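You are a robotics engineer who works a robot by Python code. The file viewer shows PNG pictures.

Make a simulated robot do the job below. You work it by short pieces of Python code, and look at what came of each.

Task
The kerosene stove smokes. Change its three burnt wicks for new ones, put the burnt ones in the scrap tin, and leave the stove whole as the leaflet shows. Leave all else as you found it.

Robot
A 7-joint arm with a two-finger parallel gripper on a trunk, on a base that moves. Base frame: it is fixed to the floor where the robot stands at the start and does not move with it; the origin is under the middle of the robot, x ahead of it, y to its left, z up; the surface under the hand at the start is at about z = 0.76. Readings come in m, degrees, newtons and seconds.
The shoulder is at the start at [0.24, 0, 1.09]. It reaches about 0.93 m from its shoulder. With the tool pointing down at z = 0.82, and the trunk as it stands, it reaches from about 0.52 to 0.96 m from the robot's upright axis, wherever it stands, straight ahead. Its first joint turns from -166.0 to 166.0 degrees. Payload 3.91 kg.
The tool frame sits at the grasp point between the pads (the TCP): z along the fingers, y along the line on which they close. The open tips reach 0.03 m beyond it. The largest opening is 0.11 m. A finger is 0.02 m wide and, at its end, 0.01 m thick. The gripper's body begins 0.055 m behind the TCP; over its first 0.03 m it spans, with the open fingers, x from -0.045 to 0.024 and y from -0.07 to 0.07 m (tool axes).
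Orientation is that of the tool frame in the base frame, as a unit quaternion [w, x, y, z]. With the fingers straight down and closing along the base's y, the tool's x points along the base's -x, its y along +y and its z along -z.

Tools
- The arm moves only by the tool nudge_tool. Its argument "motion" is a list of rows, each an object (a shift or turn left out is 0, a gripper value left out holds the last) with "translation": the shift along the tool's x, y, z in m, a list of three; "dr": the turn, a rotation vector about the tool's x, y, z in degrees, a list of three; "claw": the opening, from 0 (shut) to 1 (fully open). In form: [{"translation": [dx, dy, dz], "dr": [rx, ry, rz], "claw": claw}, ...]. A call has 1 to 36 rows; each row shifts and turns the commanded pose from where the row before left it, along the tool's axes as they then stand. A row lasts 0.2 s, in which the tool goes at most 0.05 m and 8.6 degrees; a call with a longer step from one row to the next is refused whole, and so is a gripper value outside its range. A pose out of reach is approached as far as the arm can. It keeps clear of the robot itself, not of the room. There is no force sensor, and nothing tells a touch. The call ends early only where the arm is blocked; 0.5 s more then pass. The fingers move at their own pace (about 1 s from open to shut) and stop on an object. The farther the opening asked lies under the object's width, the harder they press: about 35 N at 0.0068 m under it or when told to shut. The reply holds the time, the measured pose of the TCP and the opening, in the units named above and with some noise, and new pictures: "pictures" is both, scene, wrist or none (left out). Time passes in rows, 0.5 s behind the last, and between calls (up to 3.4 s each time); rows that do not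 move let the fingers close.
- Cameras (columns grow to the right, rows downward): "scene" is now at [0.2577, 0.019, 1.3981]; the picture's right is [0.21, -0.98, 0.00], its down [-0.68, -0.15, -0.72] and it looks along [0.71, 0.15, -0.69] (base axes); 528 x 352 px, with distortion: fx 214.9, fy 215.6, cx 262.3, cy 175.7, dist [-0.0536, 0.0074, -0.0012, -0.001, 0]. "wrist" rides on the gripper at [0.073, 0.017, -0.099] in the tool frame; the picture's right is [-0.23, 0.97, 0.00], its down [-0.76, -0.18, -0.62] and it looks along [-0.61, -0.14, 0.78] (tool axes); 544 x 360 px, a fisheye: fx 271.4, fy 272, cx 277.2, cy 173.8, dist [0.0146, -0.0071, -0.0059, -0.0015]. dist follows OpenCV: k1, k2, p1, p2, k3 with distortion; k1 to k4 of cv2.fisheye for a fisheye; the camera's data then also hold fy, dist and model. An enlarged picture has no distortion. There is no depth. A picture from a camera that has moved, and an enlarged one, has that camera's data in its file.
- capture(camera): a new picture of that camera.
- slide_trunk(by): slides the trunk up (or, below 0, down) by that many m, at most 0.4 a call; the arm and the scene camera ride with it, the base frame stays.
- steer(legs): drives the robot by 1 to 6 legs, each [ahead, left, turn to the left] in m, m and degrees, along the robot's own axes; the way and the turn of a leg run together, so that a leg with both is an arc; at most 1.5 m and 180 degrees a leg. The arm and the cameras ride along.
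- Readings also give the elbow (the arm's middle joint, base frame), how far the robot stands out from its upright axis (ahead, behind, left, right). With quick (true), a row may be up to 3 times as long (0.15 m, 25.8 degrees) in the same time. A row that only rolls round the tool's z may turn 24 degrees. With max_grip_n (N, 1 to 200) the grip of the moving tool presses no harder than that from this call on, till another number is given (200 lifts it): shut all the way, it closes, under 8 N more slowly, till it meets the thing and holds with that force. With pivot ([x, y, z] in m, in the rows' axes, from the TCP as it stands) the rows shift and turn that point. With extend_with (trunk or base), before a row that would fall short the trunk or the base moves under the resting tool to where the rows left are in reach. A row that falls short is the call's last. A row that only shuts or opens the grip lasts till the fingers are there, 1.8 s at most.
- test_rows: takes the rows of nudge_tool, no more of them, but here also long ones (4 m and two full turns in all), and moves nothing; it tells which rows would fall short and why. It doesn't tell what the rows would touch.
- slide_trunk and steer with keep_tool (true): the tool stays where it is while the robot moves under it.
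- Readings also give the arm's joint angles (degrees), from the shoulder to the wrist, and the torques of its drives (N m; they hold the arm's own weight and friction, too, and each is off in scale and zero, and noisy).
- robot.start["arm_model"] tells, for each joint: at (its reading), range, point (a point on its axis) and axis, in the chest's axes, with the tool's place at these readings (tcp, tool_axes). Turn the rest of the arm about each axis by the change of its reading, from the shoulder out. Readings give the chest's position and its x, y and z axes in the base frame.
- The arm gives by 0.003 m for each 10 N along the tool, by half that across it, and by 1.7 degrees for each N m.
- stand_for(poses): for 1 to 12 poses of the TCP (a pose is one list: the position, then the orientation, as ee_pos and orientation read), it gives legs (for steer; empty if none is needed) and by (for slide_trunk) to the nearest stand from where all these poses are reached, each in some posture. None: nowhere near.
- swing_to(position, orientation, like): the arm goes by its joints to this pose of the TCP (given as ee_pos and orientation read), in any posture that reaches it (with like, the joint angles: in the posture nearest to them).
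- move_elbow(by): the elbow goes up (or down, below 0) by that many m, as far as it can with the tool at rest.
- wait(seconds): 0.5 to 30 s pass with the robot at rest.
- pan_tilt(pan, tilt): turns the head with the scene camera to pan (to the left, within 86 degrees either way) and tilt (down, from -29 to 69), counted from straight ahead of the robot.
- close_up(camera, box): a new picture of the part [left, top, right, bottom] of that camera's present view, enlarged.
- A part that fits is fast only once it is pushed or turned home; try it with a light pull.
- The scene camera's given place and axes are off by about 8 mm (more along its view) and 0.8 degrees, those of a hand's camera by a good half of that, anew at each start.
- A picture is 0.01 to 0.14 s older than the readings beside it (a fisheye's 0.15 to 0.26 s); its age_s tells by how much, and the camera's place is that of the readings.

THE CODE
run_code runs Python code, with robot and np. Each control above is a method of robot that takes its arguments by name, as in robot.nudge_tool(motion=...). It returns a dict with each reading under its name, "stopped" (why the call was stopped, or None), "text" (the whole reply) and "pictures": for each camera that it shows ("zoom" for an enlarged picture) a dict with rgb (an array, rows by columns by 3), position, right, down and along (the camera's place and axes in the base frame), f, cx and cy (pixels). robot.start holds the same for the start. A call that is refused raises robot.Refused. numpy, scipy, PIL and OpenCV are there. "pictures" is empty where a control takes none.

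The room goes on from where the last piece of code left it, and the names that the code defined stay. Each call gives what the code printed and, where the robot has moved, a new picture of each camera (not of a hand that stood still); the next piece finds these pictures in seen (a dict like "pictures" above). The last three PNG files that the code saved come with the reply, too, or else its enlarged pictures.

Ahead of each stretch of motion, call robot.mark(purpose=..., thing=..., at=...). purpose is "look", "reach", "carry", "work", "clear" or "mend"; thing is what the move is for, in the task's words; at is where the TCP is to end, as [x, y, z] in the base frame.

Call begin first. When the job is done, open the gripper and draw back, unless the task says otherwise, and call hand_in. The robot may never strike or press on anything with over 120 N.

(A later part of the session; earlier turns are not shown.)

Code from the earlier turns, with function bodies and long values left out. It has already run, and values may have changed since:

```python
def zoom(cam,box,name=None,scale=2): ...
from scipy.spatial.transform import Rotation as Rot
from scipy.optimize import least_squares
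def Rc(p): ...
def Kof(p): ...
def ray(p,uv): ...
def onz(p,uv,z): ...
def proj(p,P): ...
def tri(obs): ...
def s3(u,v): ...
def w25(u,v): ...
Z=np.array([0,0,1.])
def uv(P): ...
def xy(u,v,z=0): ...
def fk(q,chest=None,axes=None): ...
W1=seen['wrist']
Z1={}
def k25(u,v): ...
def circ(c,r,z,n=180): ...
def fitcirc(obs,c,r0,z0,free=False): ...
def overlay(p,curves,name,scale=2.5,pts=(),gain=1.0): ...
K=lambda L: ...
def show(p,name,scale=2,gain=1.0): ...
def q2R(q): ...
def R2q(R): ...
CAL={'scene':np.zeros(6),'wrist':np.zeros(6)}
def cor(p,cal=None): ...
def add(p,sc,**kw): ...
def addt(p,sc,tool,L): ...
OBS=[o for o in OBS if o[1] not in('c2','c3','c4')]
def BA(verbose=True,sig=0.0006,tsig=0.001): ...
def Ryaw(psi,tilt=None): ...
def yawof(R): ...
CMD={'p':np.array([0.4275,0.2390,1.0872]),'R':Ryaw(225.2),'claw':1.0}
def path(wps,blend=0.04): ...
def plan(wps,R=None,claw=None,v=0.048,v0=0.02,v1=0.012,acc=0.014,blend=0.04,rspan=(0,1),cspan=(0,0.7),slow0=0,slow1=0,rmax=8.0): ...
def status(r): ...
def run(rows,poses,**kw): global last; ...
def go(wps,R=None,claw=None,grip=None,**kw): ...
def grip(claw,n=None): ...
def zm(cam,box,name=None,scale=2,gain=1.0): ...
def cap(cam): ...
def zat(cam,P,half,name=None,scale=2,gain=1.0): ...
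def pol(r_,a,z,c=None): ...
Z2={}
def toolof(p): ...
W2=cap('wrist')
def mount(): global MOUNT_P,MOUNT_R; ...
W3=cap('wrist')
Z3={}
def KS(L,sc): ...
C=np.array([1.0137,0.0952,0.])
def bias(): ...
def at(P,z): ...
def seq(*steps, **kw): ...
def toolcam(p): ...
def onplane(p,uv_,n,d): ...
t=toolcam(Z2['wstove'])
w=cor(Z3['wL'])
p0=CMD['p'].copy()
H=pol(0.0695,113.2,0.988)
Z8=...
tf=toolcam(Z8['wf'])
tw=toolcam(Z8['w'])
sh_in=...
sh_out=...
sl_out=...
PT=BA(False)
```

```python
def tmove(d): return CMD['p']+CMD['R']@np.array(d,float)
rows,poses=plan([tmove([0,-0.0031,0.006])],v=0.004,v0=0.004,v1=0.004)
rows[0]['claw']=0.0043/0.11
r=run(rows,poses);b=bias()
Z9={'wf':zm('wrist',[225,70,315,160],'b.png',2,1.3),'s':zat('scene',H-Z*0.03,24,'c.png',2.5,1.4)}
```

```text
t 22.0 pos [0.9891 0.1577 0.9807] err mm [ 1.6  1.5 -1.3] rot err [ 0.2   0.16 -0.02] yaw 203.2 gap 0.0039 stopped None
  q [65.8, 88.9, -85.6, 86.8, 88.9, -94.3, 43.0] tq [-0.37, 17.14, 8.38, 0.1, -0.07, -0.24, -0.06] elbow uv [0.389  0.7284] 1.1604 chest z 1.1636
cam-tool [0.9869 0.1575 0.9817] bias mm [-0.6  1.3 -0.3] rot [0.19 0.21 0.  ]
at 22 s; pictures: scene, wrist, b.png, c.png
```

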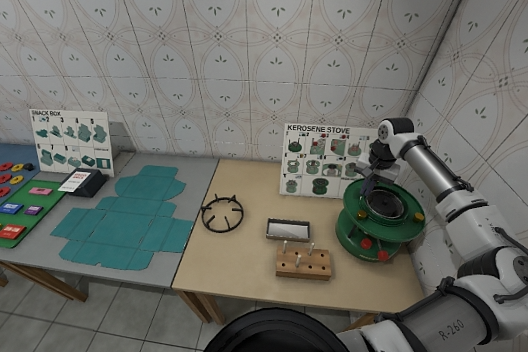

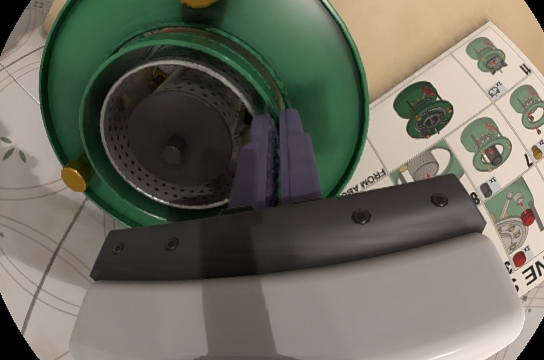

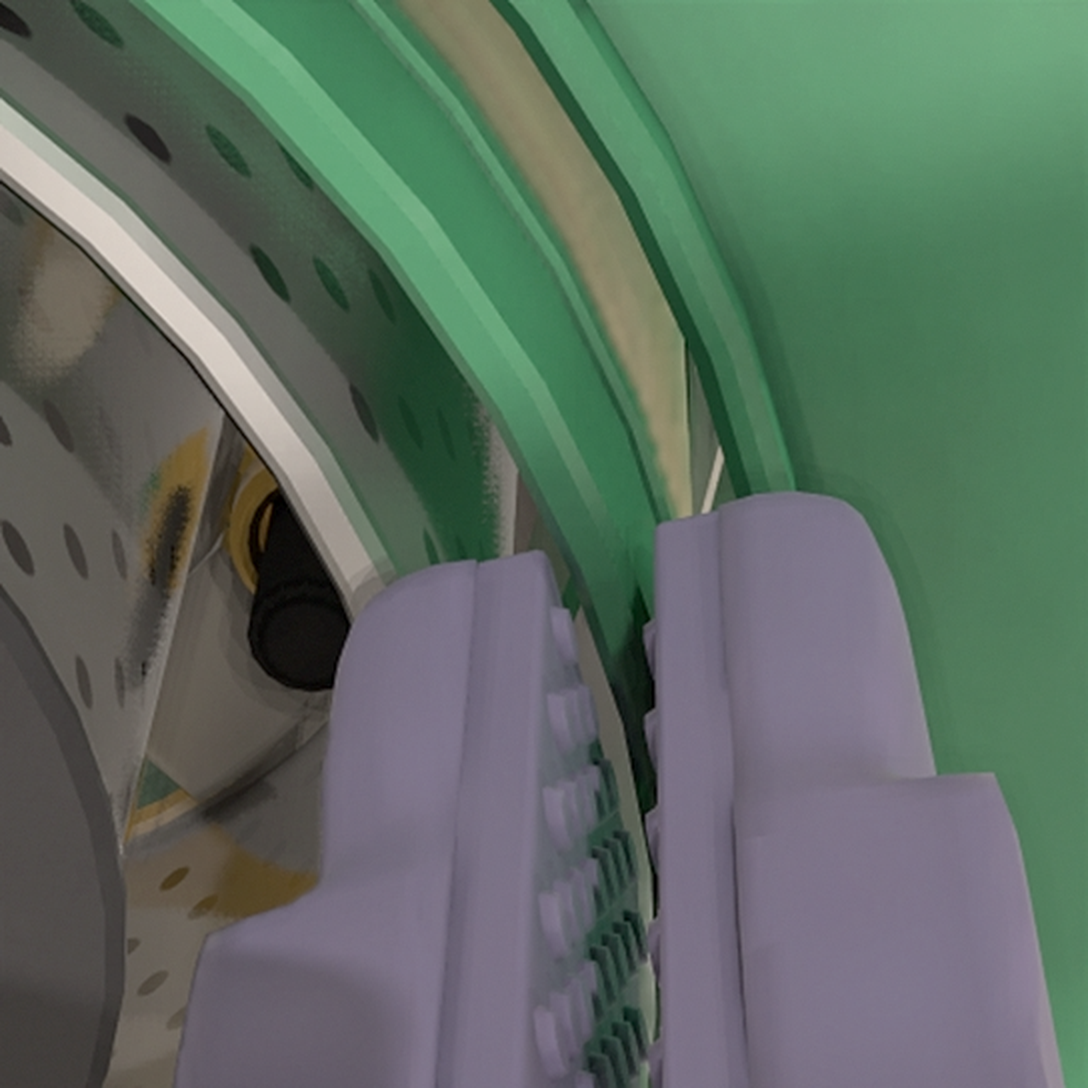

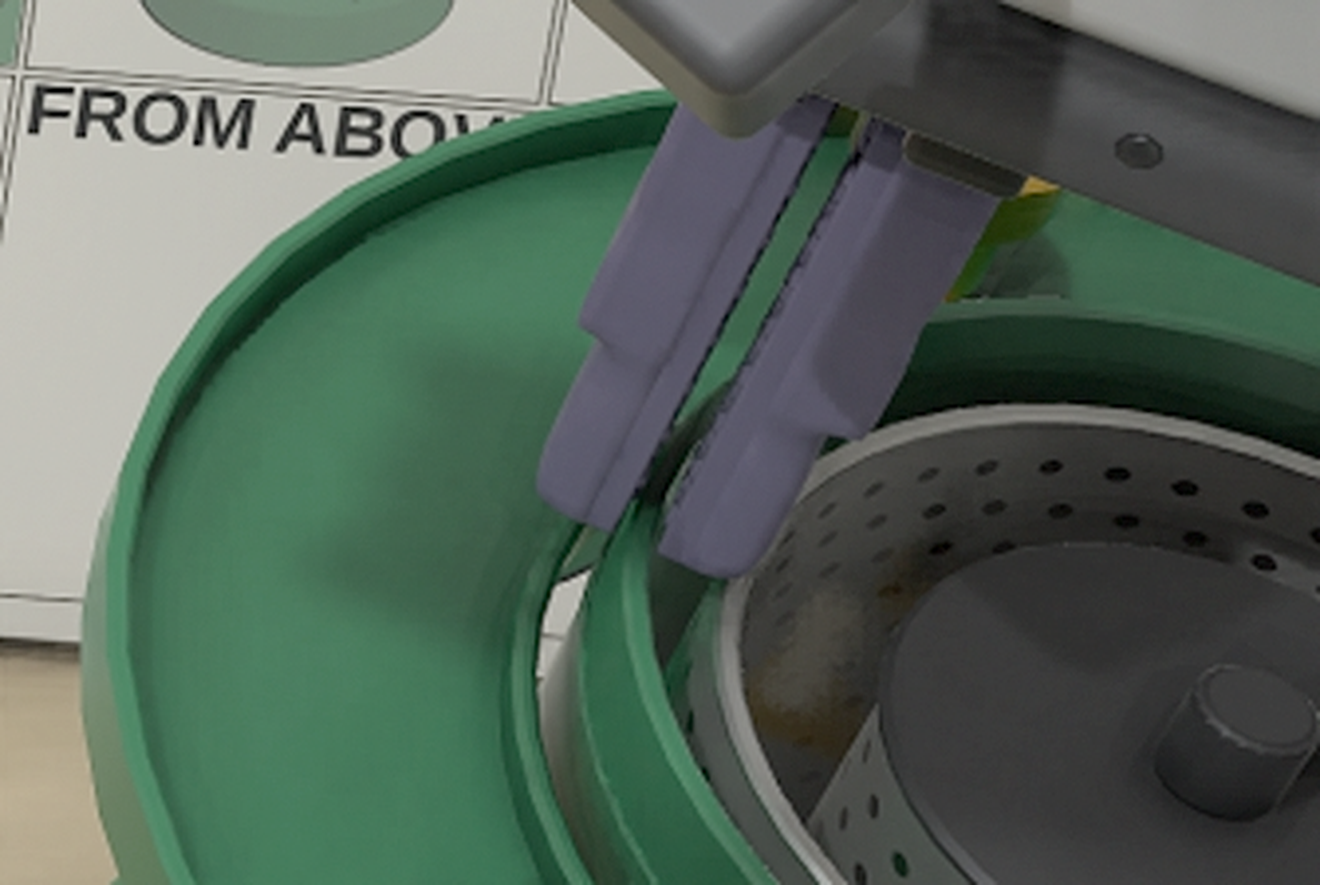

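```python
tf=toolcam(Z9['wf'])
print('pads',onplane(tf,KS([(544,551),(656,526)],2),[1,0,0],0.01)*1000)
for z in (0.0295,0.0315,0.0335):
    print(z,'in',(onz(tf,KS([(150,5),(380,250),(500,440),(580,600),(630,750),(655,880)],2),z)[:,:2]*1000).round(1).tolist())
    print(z,'out',(onz(tf,KS([(265,30),(432,212),(545,388),(610,540)],2),z)[:,:2]*1000).round(1).tolist())
    print(z+.005,'sl',(onz(tf,KS([(125,195),(242,325),(335,465),(388,565)],2),z+.005)[:,:2]*1000).round(1).tolist())
```

```text
pads [[10.     -2.4615 28.746 ]
 [10.      2.9412 28.8058]]
0.0295 in [[37.7, -12.6], [25.3, -6.1], [15.5, -3.2], [6.8, -1.5], [-1.7, -1.1], [-9.3, -1.5]]
0.0295 out [[35.6, -8.2], [26.4, -3.4], [17.5, -0.5], [9.5, 0.6]]
0.034499999999999996 sl [[28.7, -17.5], [21.7, -14.2], [14.0, -12.0], [8.4, -10.9]]
0.0315 in [[37.1, -13.0], [24.6, -6.4], [14.7, -3.5], [5.8, -1.8], [-2.7, -1.3], [-10.5, -1.8]]
0.0315 out [[35.0, -8.5], [25.8, -3.7], [16.6, -0.8], [8.6, 0.4]]
0.0365 sl [[28.1, -18.0], [20.9, -14.6], [13.2, -12.4], [7.5, -11.3]]
0.0335 in [[36.6, -13.5], [23.9, -6.7], [13.8, -3.8], [4.9, -2.1], [-3.8, -1.6], [-11.7, -2.1]]
0.0335 out [[34.5, -8.9], [25.1, -4.0], [15.8, -1.0], [7.6, 0.1]]
0.0385 sl [[27.5, -18.5], [20.2, -15.1], [12.3, -12.8], [6.5, -11.7]]
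at 22 s; pictures: none, as the robot has not moved
```

```python
p1=tmove([0,-0.0004,0.002]);p2=tmove([0,-0.0004,0.009])
r=go([p1,p2],v=0.003,v0=0.003,v1=0.003,blend=0.001);b=bias()
Z10={'wf':zm('wrist',[225,70,315,160],'b.png',2,1.3),'s':zat('scene',H-Z*0.03,24,'c.png',2.5,1.4)}
```

```text
t 23.0 pos [0.9881 0.1574 0.9787] err mm [0.4 1.5 5.7] rot err [ 0.25 -0.07 -0.02] yaw 203.2 gap 0.0039 stopped None
  q [65.8, 88.5, -85.8, 86.9, 88.3, -94.0, 43.0] tq [-0.18, 12.78, 4.53, 0.49, -0.23, -0.16, -0.04] elbow uv [0.3894 0.7273] 1.1588 chest z 1.1648
cam-tool [0.9871 0.1566 0.9785] bias mm [-0.6  0.8  5.5] rot [ 0.16 -0.06 -0.05]
at 23 s; pictures: scene, wrist, b.png, c.png
```

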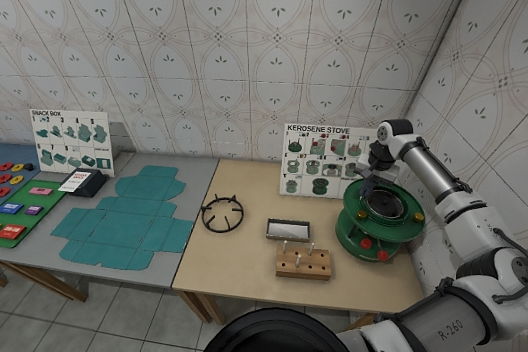

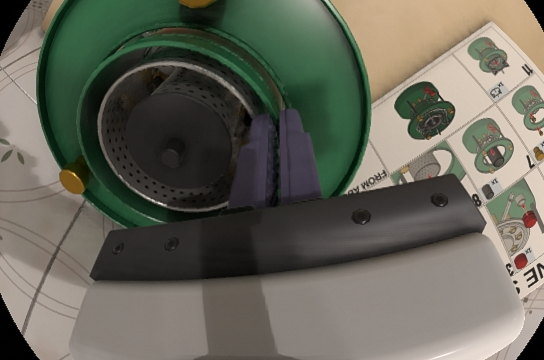

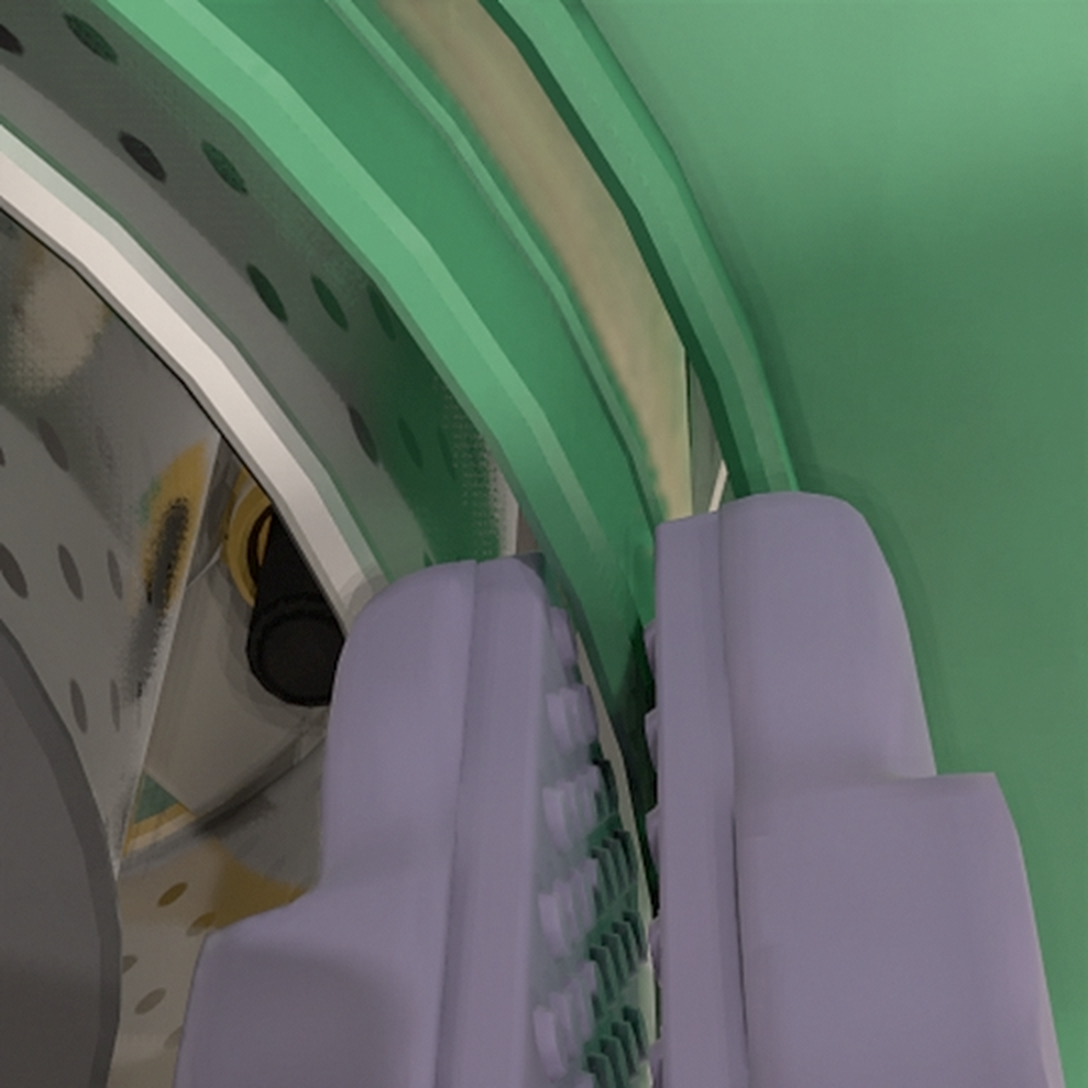

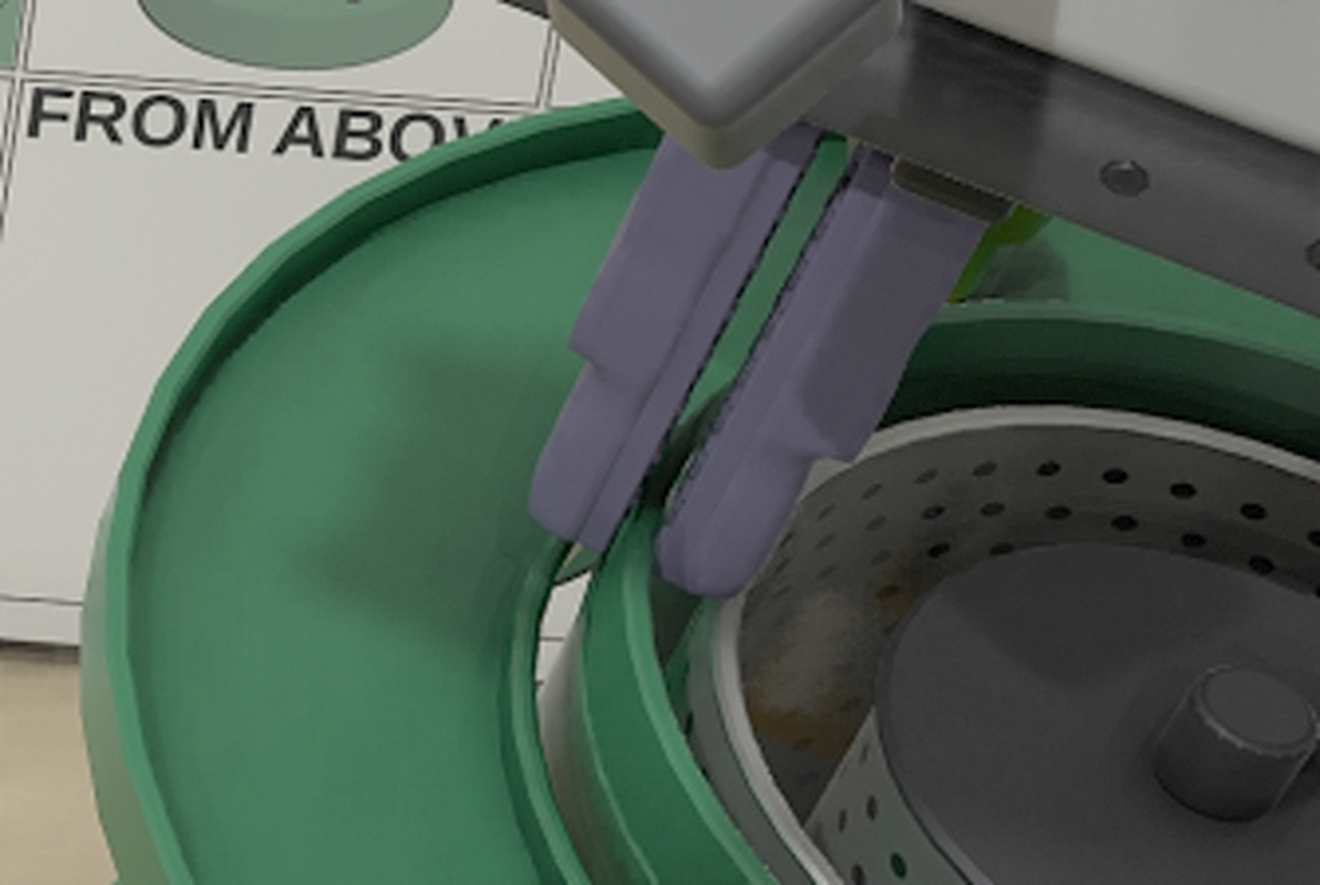

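```python
robot.mark(purpose='mend',thing='shield of the stove',at=[float(x) for x in at(CMD['p'],0.975)])
p0=CMD['p'].copy();Y=CMD['R'][:,1].copy()
r=seq(('go',[at(p0,0.9805)],None,None,dict(v=0.008,v0=0.008,v1=0.008)),('claw',0.0076/0.11),
      ('go',[at(p0,0.9752)],None,None,dict(v=0.003,v0=0.003,v1=0.003)))
b=bias()
Z11={'wf':zm('wrist',[225,70,315,160],'b.png',2,1.3),'s':zat('scene',H-Z*0.03,24,'c.png',2.5,1.4)}
```

```text
t 24.0 pos [0.9876 0.1568 0.9782] err mm [-0.1  0.9  3. ] rot err [ 0.16 -0.2  -0.02] yaw 203.2 gap 0.0076 stopped None
  q [65.9, 88.4, -85.6, 87.1, 88.1, -94.1, 43.2] tq [-0.01, 14.7, 6.73, 0.87, -0.03, -0.07, -0.07] elbow uv [0.3848 0.7308] 1.1563 chest z 1.1646
cam-tool [0.9868 0.156  0.9786] bias mm [-0.9  0.2  3.4] rot [ 0.12 -0.17 -0.06]
at 24 s; pictures: scene, wrist, b.png, c.png
```

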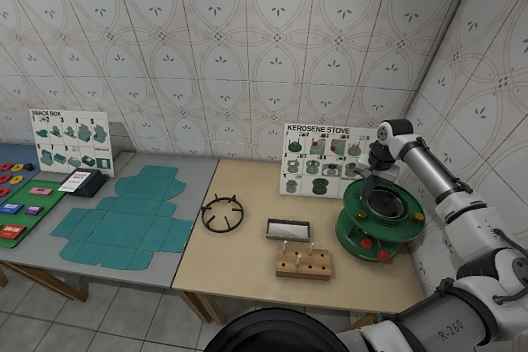

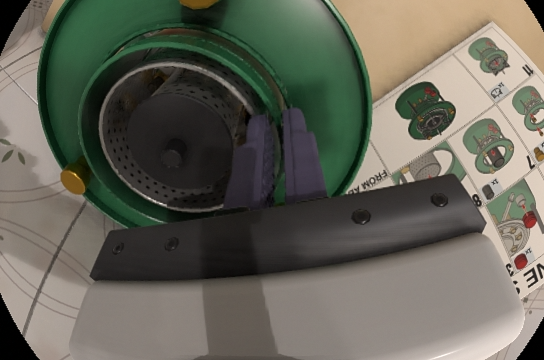

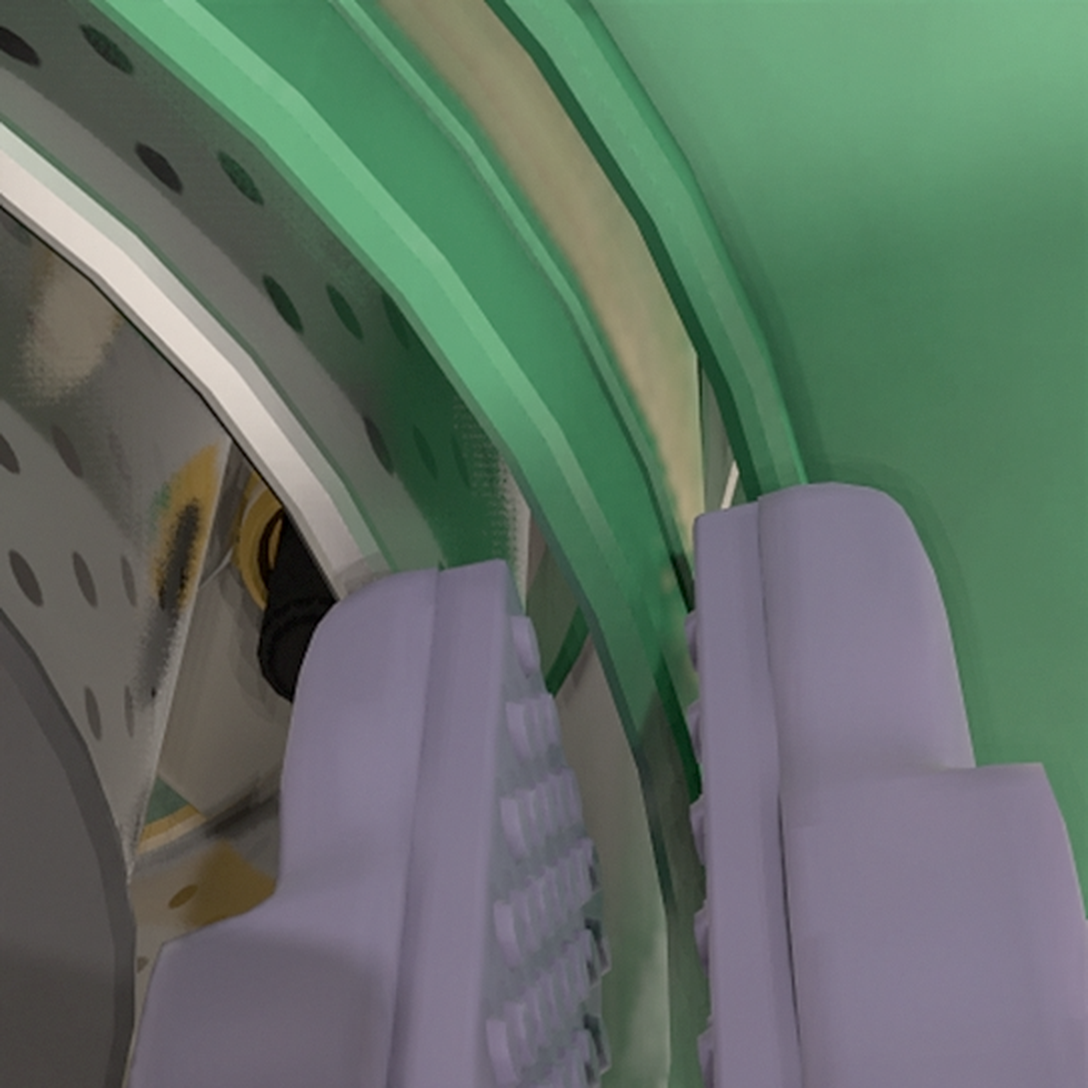

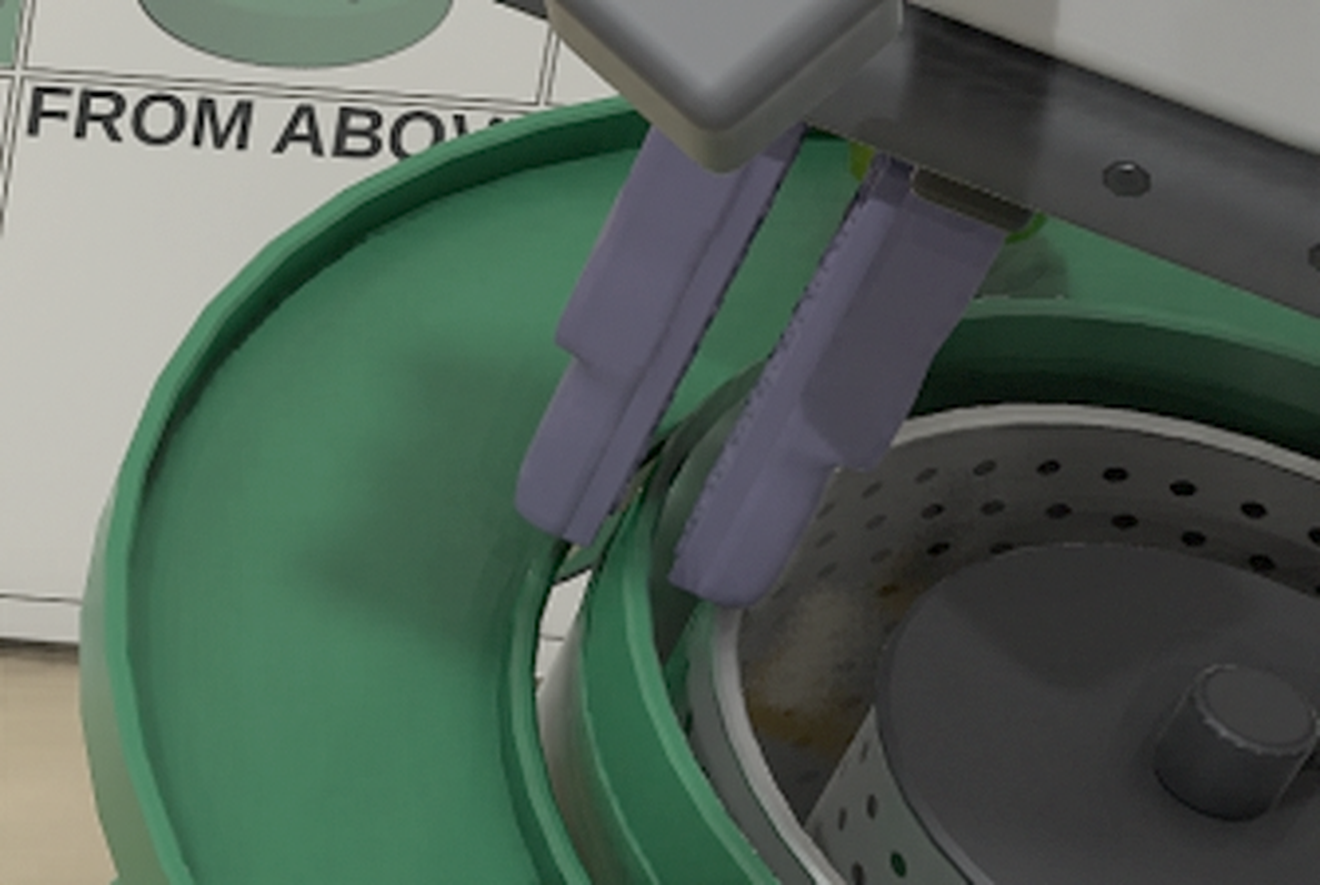

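```python
w,s=cor(Z11['wf']),cor(Z11['s'])
for a_,b_ in [((505,560),(668,583)),((695,517),(586,545))]:
    X,e=tri([(w,KS([a_],2)[0]),(s,k25(*b_))]);tp=toolof(Z11['wf']);print(X,np.round(e,4),tp[1].T@(X-tp[0])*1000)
Z11['w']=zm('wrist',[70,20,330,235],'a.png',2.4,1.3)
Z11['s2']=zm('scene',[355,183,415,230],'b.png',2.5,1.4)
```

```text
[0.982  0.1484 0.9446] [0. 0.] [ 7.54   -5.158  34.0178]
[0.9775 0.1572 0.9457] [0.0002 0.0002] [ 8.1753  4.6768 32.8683]
at 24 s; pictures: a.png, b.png
```

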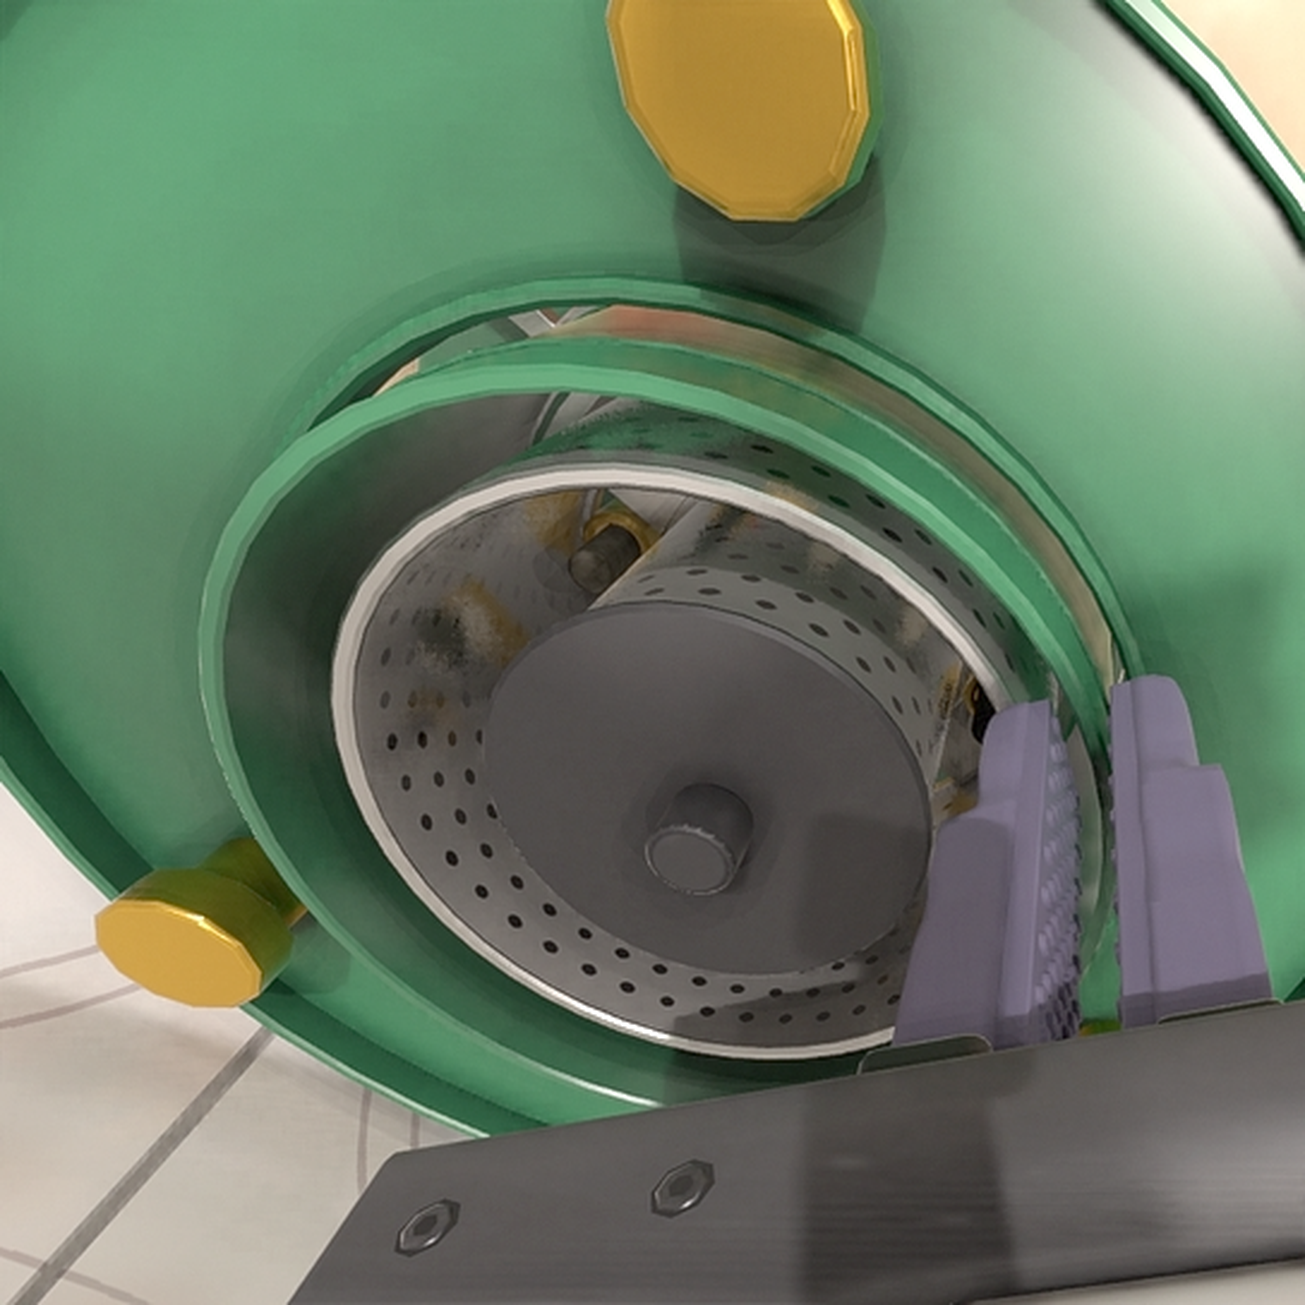

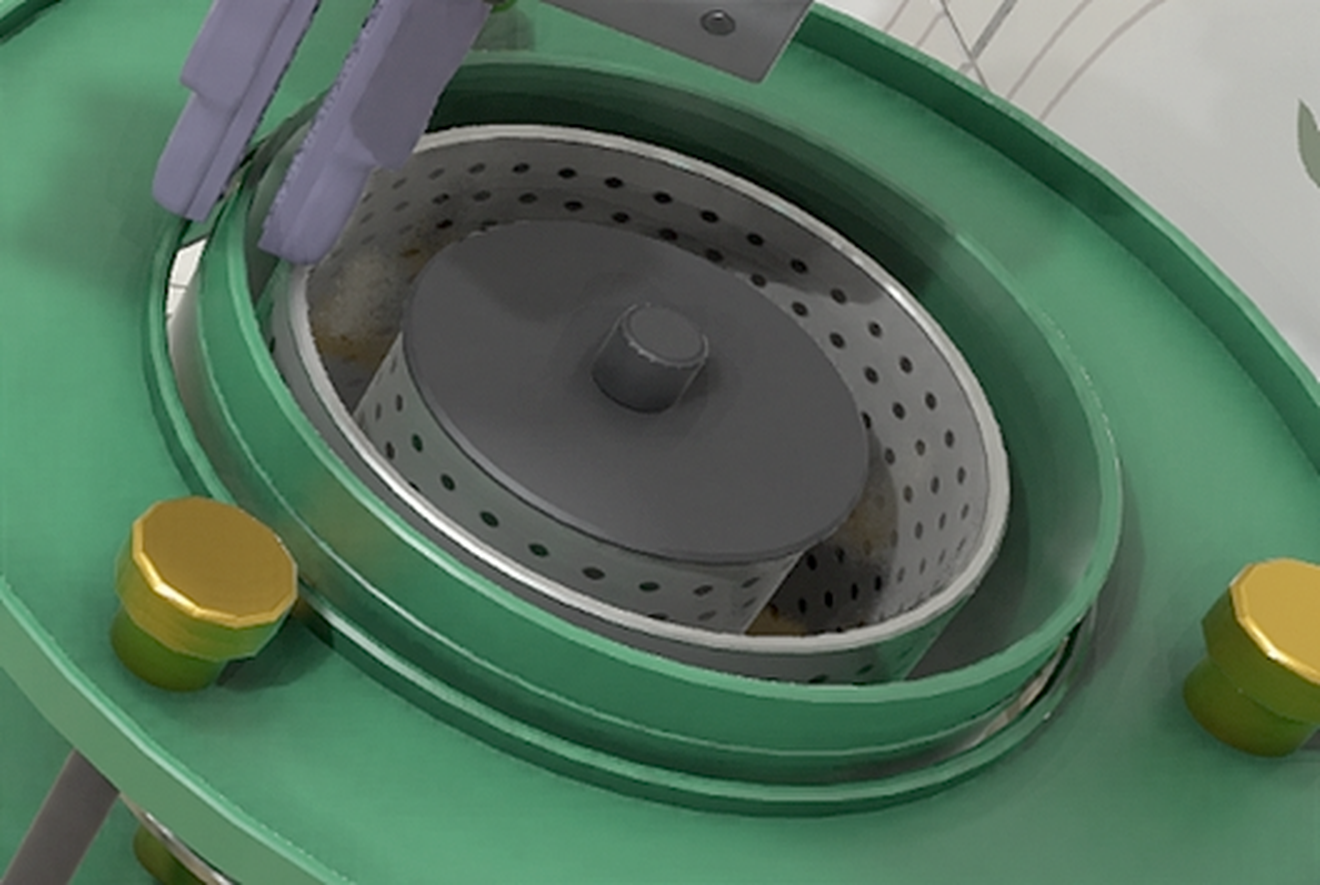

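```python
# tool observations in the tool frame, with free fingertip size
TO=[]
def addf(p,sc,gap,L,tool=None):
    if tool is None: tool=toolof(p)
    for (sx,sy),(u,v) in L: TO.append((p,tool,sx,sy,gap,((u+.5)/sc-.5,(v+.5)/sc-.5)))
t1,t2,t3,t8,t11=toolof(W1),toolof(W2),toolof(W3),toolof(Z8['wf']),toolof(Z11['wf'])
addf(Z1['wfR'],2,.11,[((1,1),(183,312)),((-1,1),(181,524))]);addf(Z1['wfL'],2,.11,[((1,-1),(719,184)),((-1,-1),(822,377))])
addf(Z1['sfing'],2.5,.11,[((1,1),(408,529)),((-1,1),(474,430)),((1,-1),(1040,665))],t1)
addf(Z2['wtin'],2,.066,[((1,1),(487,868))]);addf(Z2['wstove'],2,.066,[((1,-1),(918,361)),((-1,-1),(977,495))])
addf(Z2['sfing'],2.5,.066,[((1,1),(297,602)),((1,-1),(720,740))],t2)
addf(Z3['w'],2.4,.033,[((1,1),(787,716)),((1,-1),(527,775)),((-1,-1),(567,893))]);addf(Z3['s'],2.5,.033,[((1,1),(625,206)),((1,-1),(752,247))],t3)
addf(Z8['wf'],2,.009,[((1,-1),(495,563)),((1,1),(706,517))]);addf(Z8['s'],2.5,.009,[((1,1),(582,473)),((1,-1),(670,511))],t8)
addf(Z11['wf'],2,.0076,[((1,-1),(505,560)),((1,1),(695,517))]);addf(Z11['s'],2.5,.0076,[((1,1),(586,545)),((1,-1),(668,583))],t11)
add(Z11['w'],2.4,knob=(689,859),nC=(178,953));add(Z11['s2'],2.5,knob=(664,337),nA=(211,558))
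FP=np.array([0.008,0.0335,0.0006])
def BA(verbose=True,sig=0.0004,tsig=0.0003):
    global FP,PERT
    names=sorted({n for p,n,q in OBS if sum(1 for o in OBS if o[1]==n)>1})
    X0=np.array([tri([(cor(p),q) for p,n2,q in OBS if n2==n])[0] for n in names]);idx={n:i for i,n in enumerate(names)}
    ob=[(p,idx[n],q) for p,n,q in OBS if n in idx]+[(o[0],-1,o[5]) for o in TO];nt=len(TO)
    dc=np.array([ray(p,q)[0]@Rc(p) for p,i,q in ob]);dc/=np.linalg.norm(dc,axis=1)[:,None]
    Rs=np.array([Rc(cor(p,np.zeros(6))) for p,i,q in ob]);ps=np.array([p['position'] for p,i,q in ob]);isw=np.array([p['cam']=='wrist' for p,i,q in ob]);ii=np.array([i for p,i,q in ob])
    keys=sorted({tuple(x) for x in ps});kk=np.array([keys.index(tuple(x)) for x in ps]);nk=len(keys)
    tp=np.array([o[1][0] for o in TO]);tR=np.array([o[1][1] for o in TO]);sx,sy,gp=[np.array([o[j] for o in TO],float) for j in(2,3,4)]
    wk=[j for j,k in enumerate(keys) if isw[kk==j][0]]
    tk=np.array([min(wk,key=lambda j:np.linalg.norm(np.array(keys[j])-(o[1][0]+o[1][1]@MOUNT_P))) for o in TO])
    n0=15+3*nk
    def err(x):
        X=x[n0:].reshape(-1,3);D=x[15:n0].reshape(-1,3);P=X[np.maximum(ii,0)].copy()
        P[-nt:]=tp+D[tk]+np.einsum('nij,nj->ni',tR,np.c_[sx*x[12],sy*(gp/2+x[14]),np.full(nt,x[13])])
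        c=np.einsum('nji,nj->ni',Rs,P-ps-D[kk])-np.where(isw[:,None],x[6:9],x[0:3])
        d=np.where(isw[:,None],dc@Rot.from_rotvec(x[9:12]).as_matrix().T,dc@Rot.from_rotvec(x[3:6]).as_matrix().T)
        return np.cross(c,d)
    wt=np.where(ii>=0,1/sig,1/tsig)*np.where(isw,1.3,0.7)
    pri=np.array([.005,.005,.008]+[np.radians(.6)]*3+[.003,.003,.004]+[np.radians(.35)]*3+[.002,.003,.0004]+[.0007]*(3*nk))
    mu=np.zeros(n0);mu[12:15]=[0.009,0.031,0.0006]
    def res(x): return np.r_[(err(x)*wt[:,None]).ravel(),(x[:n0]-mu)/pri]
    s=least_squares(res,np.r_[CAL['scene'],CAL['wrist'],FP,np.zeros(3*nk),X0.ravel()],loss='soft_l1',f_scale=2.0,x_scale=0.001)
    CAL['scene']=s.x[:6].copy();CAL['wrist']=s.x[6:12].copy();FP=s.x[12:15].copy();PERT=dict(zip(keys,s.x[15:n0].reshape(-1,3)))
    PT={n:s.x[n0+3*i:n0+3+3*i].copy() for n,i in idx.items()}
    e=np.linalg.norm(err(s.x),axis=1)*1000;sd=np.sqrt(np.diag(np.linalg.inv(s.jac.T@s.jac)))
    for j,k in enumerate(('scene','wrist')): print(k,CAL[k][:3]*1000,np.degrees(CAL[k][3:]),'sd',np.round(sd[6*j:6*j+3]*1000,1),np.round(np.degrees(sd[6*j+3:6*j+6]),2))
    print('finger',FP*1000,sd[12:15]*1000,'rms',np.sqrt(np.mean(e**2)),'pert rms',s.x[15:n0].std()*1000)
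    for n,i in idx.items():
        if verbose is True or (verbose and n in verbose): print(n,PT[n],np.round(sd[n0+3*i:n0+3+3*i]*1000,1),np.round(e[ii==i],1))
    return PT
PT=BA(['nA','nB','nC','knob','bFL','bFR','wg1','wg3','wh2'])
tf=toolcam(Z11['wf']);zt=FP[1]
print('pads',onz(tf,KS([(505,560),(695,517)],2),zt)*1000)
print('in',(onz(tf,KS([(380,280),(510,460),(595,630),(640,775),(665,900)],2),zt-0.0045)[:,:2]*1000).round(1).tolist())
print('out',(onz(tf,KS([(440,250),(560,425),(640,600)],2),zt-0.0045)[:,:2]*1000).round(1).tolist())
print('sl',(onz(tf,KS([(130,225),(245,360),(335,490),(390,570)],2),zt)[:,:2]*1000).round(1).tolist())
print('back',onplane(tf,KS([(315,630),(290,720),(280,800)],2),[1,0,0],FP[0]-0.002)*1000)
```

```text
scene [ 3.6728  3.4293 -2.7951] [-0.622   0.1952  0.0777] sd [1.4 2.  1.9] [0.09 0.1  0.06]
wrist [-0.4836  2.8516 -3.265 ] [-0.184   0.0109  0.195 ] sd [0.3 1.5 1.9] [0.09 0.09 0.07]
finger [ 9.5688 33.4807  0.9058] [0.0801 2.4053 0.0847] rms 0.45572673936696334 pert rms 0.5571079349731552
bFL [0.6418 0.1536 0.7579] [1.  0.5 2.9] [0.3 0.1 0.1]
bFR [0.7773 0.049  0.7546] [1.2 0.5 2.8] [0.4 0.  0.4]
knob [1.013  0.0952 0.9527] [0.5 0.3 2.5] [0.3 0.4 0.4 0.5 0.4 0.1 0.2 0.4 0.3]
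nA [0.9132 0.107  0.9506] [0.4 0.4 2.5] [0.2 0.7 0.4 0.1 0.1 0.4]
nB [1.0726 0.1757 0.9494] [0.7 0.5 2.6] [0.6 0.6 0.4 0.3 0.3 0.4]
nC [1.0525 0.0032 0.9503] [0.6 0.5 2.5] [0.9 0.4 0.6 0.4 0.3 0.6]
wg1 [0.6985 0.1904 0.8713] [0.7 0.5 2.7] [0.2 0.  0.1]
wg3 [0.7649 0.1388 0.8692] [0.8 0.5 3. ] [0. 0.]
wh2 [0.7056 0.1318 0.8708] [0.7 0.4 2.6] [0.4 0.3 0.2 0.4]
pads [[ 9.5407 -4.6743 33.4807]
 [ 9.6059  4.7164 33.4807]]
in [[25.8, -5.9], [16.4, -2.5], [7.2, -0.8], [-0.9, -0.5], [-8.2, -0.9]]
out [[26.5, -3.0], [17.5, 0.1], [8.2, 1.7]]
sl [[29.2, -16.9], [22.0, -13.8], [14.9, -11.6], [10.3, -10.2]]
back [[  7.5688 -14.9123  34.5554]
 [  7.5688 -15.424   25.7621]
 [  7.5688 -15.2419  18.3476]]
at 24 s; pictures: none, as the robot has not moved
```

```python
p0=CMD['p'].copy()
r=go([at(p0,0.9798),at(p0,0.9798)+Y*0.0054],v=0.003,v0=0.003,v1=0.003,blend=0.0005)
b=bias()
Z12={'wf':zm('wrist',[225,70,315,160],'a.png',2,1.3),'s':zm('scene',[355,183,415,230],'b.png',2.5,1.4)}
```

```text
t 25.1 pos [0.9871 0.1603 0.9803] err mm [ 1.5 -0.5  0.5] rot err [ 0.14 -0.09 -0.13] yaw 203.1 gap 0.008 stopped None
  q [65.4, 89.3, -86.1, 87.0, 89.1, -93.7, 43.6] tq [-1.47, 16.75, 8.33, 0.5, 0.15, 0.19, -0.05] elbow uv [0.3882 0.7315] 1.1637 chest z 1.1641
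cam-tool [0.9851 0.1601 0.9811] bias mm [-0.5 -0.7  1.3] rot [ 0.09  0.   -0.03]
at 25 s; pictures: scene, wrist, a.png, b.png
```

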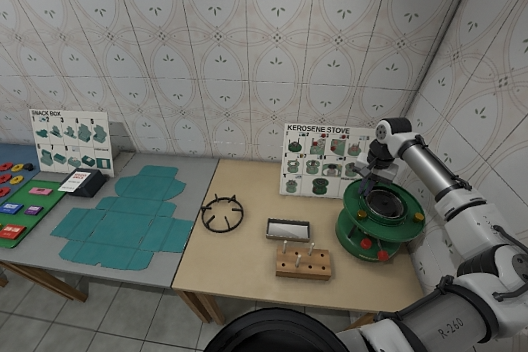

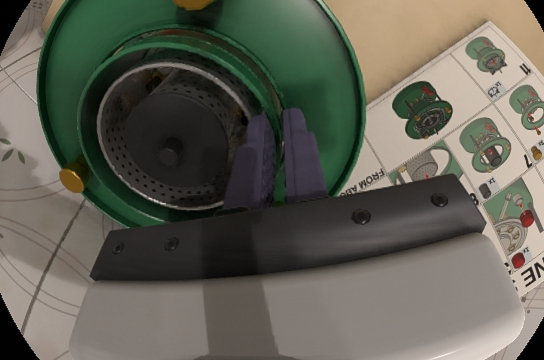

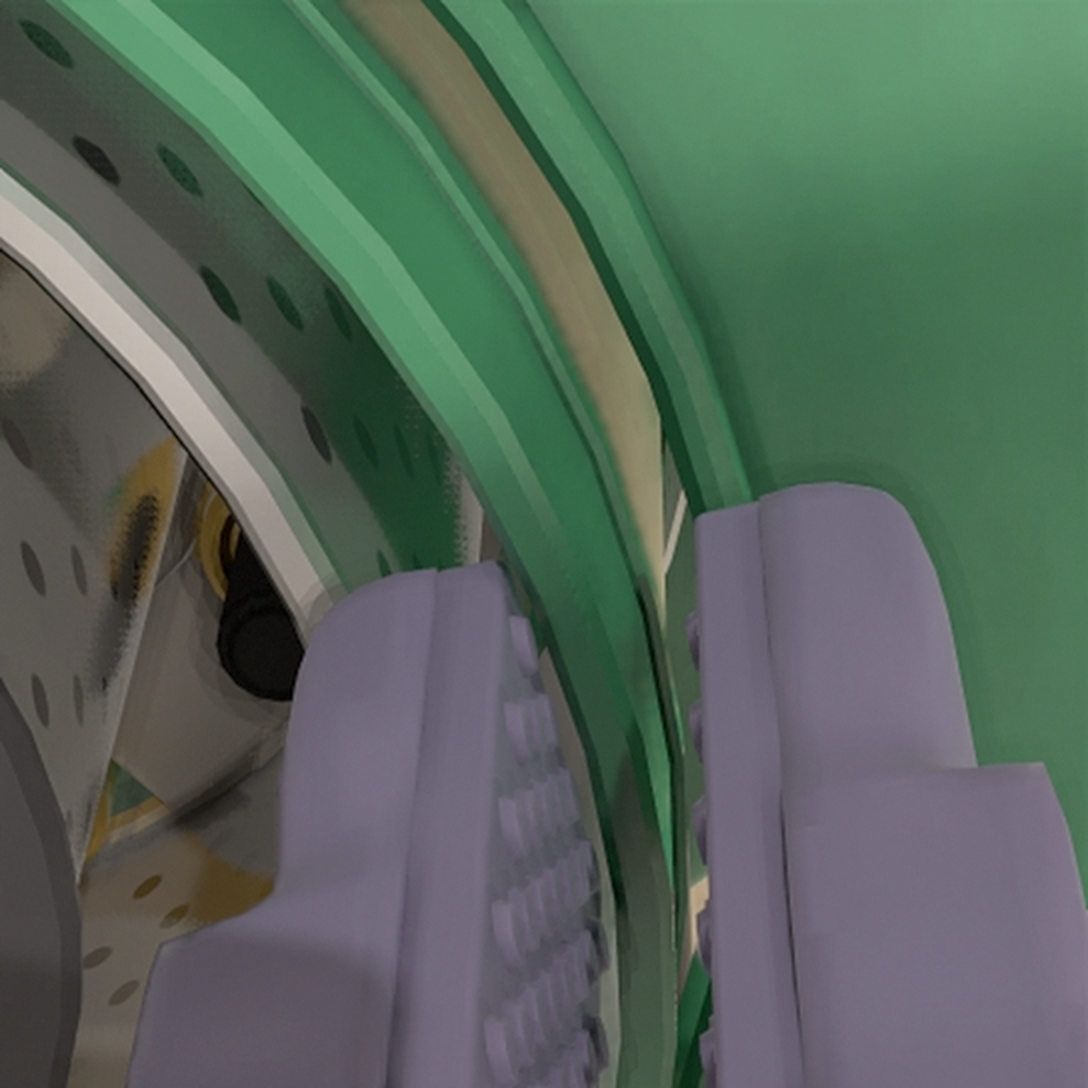

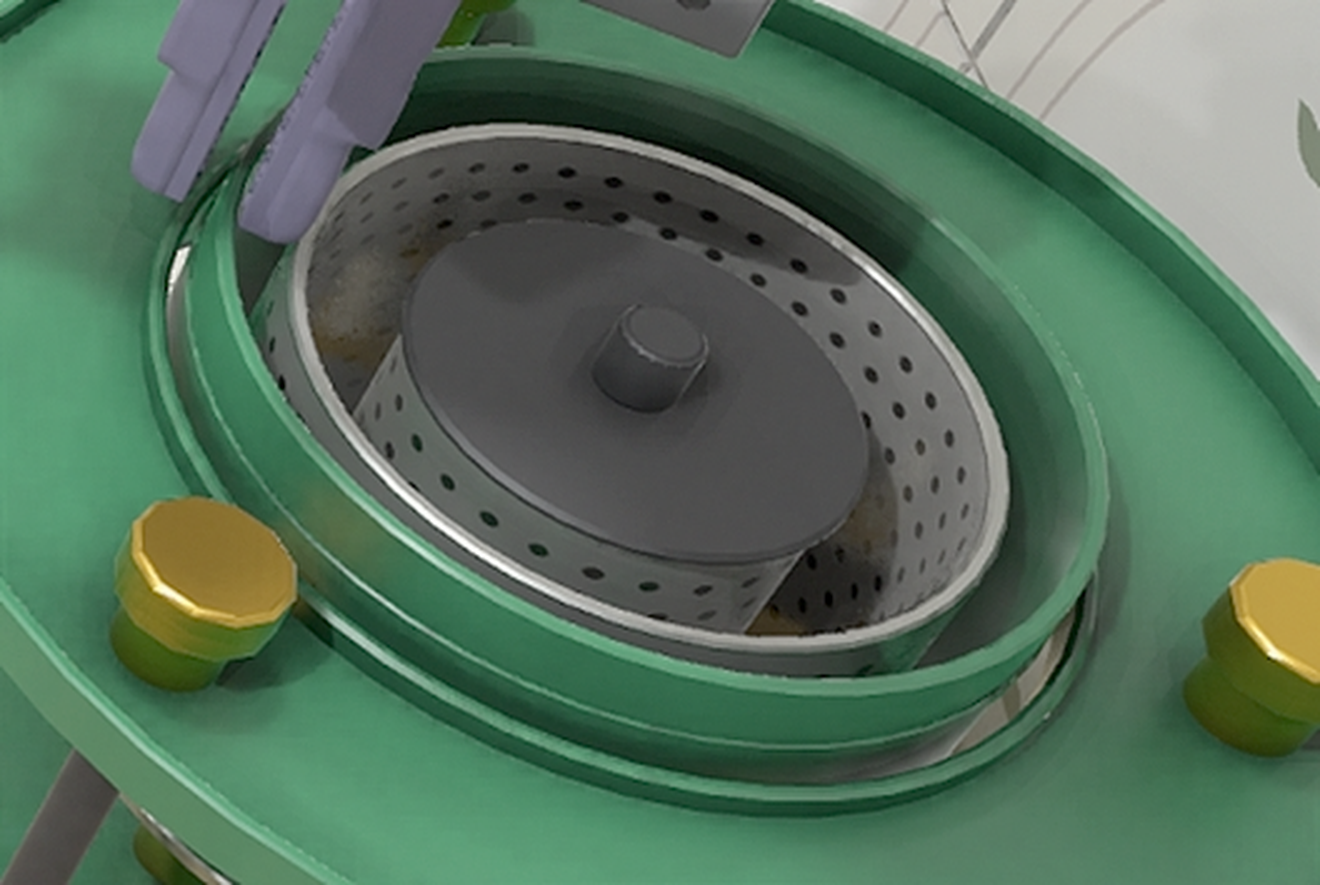

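```python
tf=toolcam(Z12['wf'])
P=onz(tf,KS([(5,168),(90,240),(190,350),(275,480),(340,590)],2),zt+0.002)[:,:2]
s=least_squares(lambda x:np.hypot(P[:,0]-x[0],P[:,1]-x[1])-0.0568,[0,-0.07]);print(P*1000,s.x*1000,'edge',(s.x[1]+0.0568)*1000)
p0=CMD['p'].copy()
r=go([p0+Y*0.0009-Z*0.0003,at(p0+Y*0.0009,0.9765),at(p0+Y*0.0003,0.9705)],v=0.003,v0=0.002,v1=0.003,blend=0.0005)
b=bias()
Z13={'wf':zm('wrist',[225,70,315,160],'a.png',2,1.3),'s':zm('scene',[355,183,415,230],'b.png',2.5,1.4)}
```

```text
[[ 32.3305 -21.9616]
 [ 28.3347 -19.3543]
 [ 22.315  -16.5726]
 [ 15.1948 -14.6623]
 [  8.9249 -13.2904]] [  1.7493 -69.6742] edge -12.874221789986137
t 26.2 pos [0.9859 0.1609 0.971 ] err mm [ 0.4 -0.2  0.5] rot err [ 0.16 -0.2  -0.13] yaw 203.1 gap 0.0081 stopped None
  q [65.5, 88.6, -86.6, 87.3, 88.3, -93.2, 43.8] tq [-1.72, 15.59, 8.08, 1.39, 0.44, 0.25, -0.02] elbow uv [0.3892 0.7287] 1.1575 chest z 1.1641
cam-tool [0.9848 0.1617 0.972 ] bias mm [-0.6  0.6  1.5] rot [ 0.07 -0.18 -0.15]
at 26 s; pictures: scene, wrist, a.png, b.png
```

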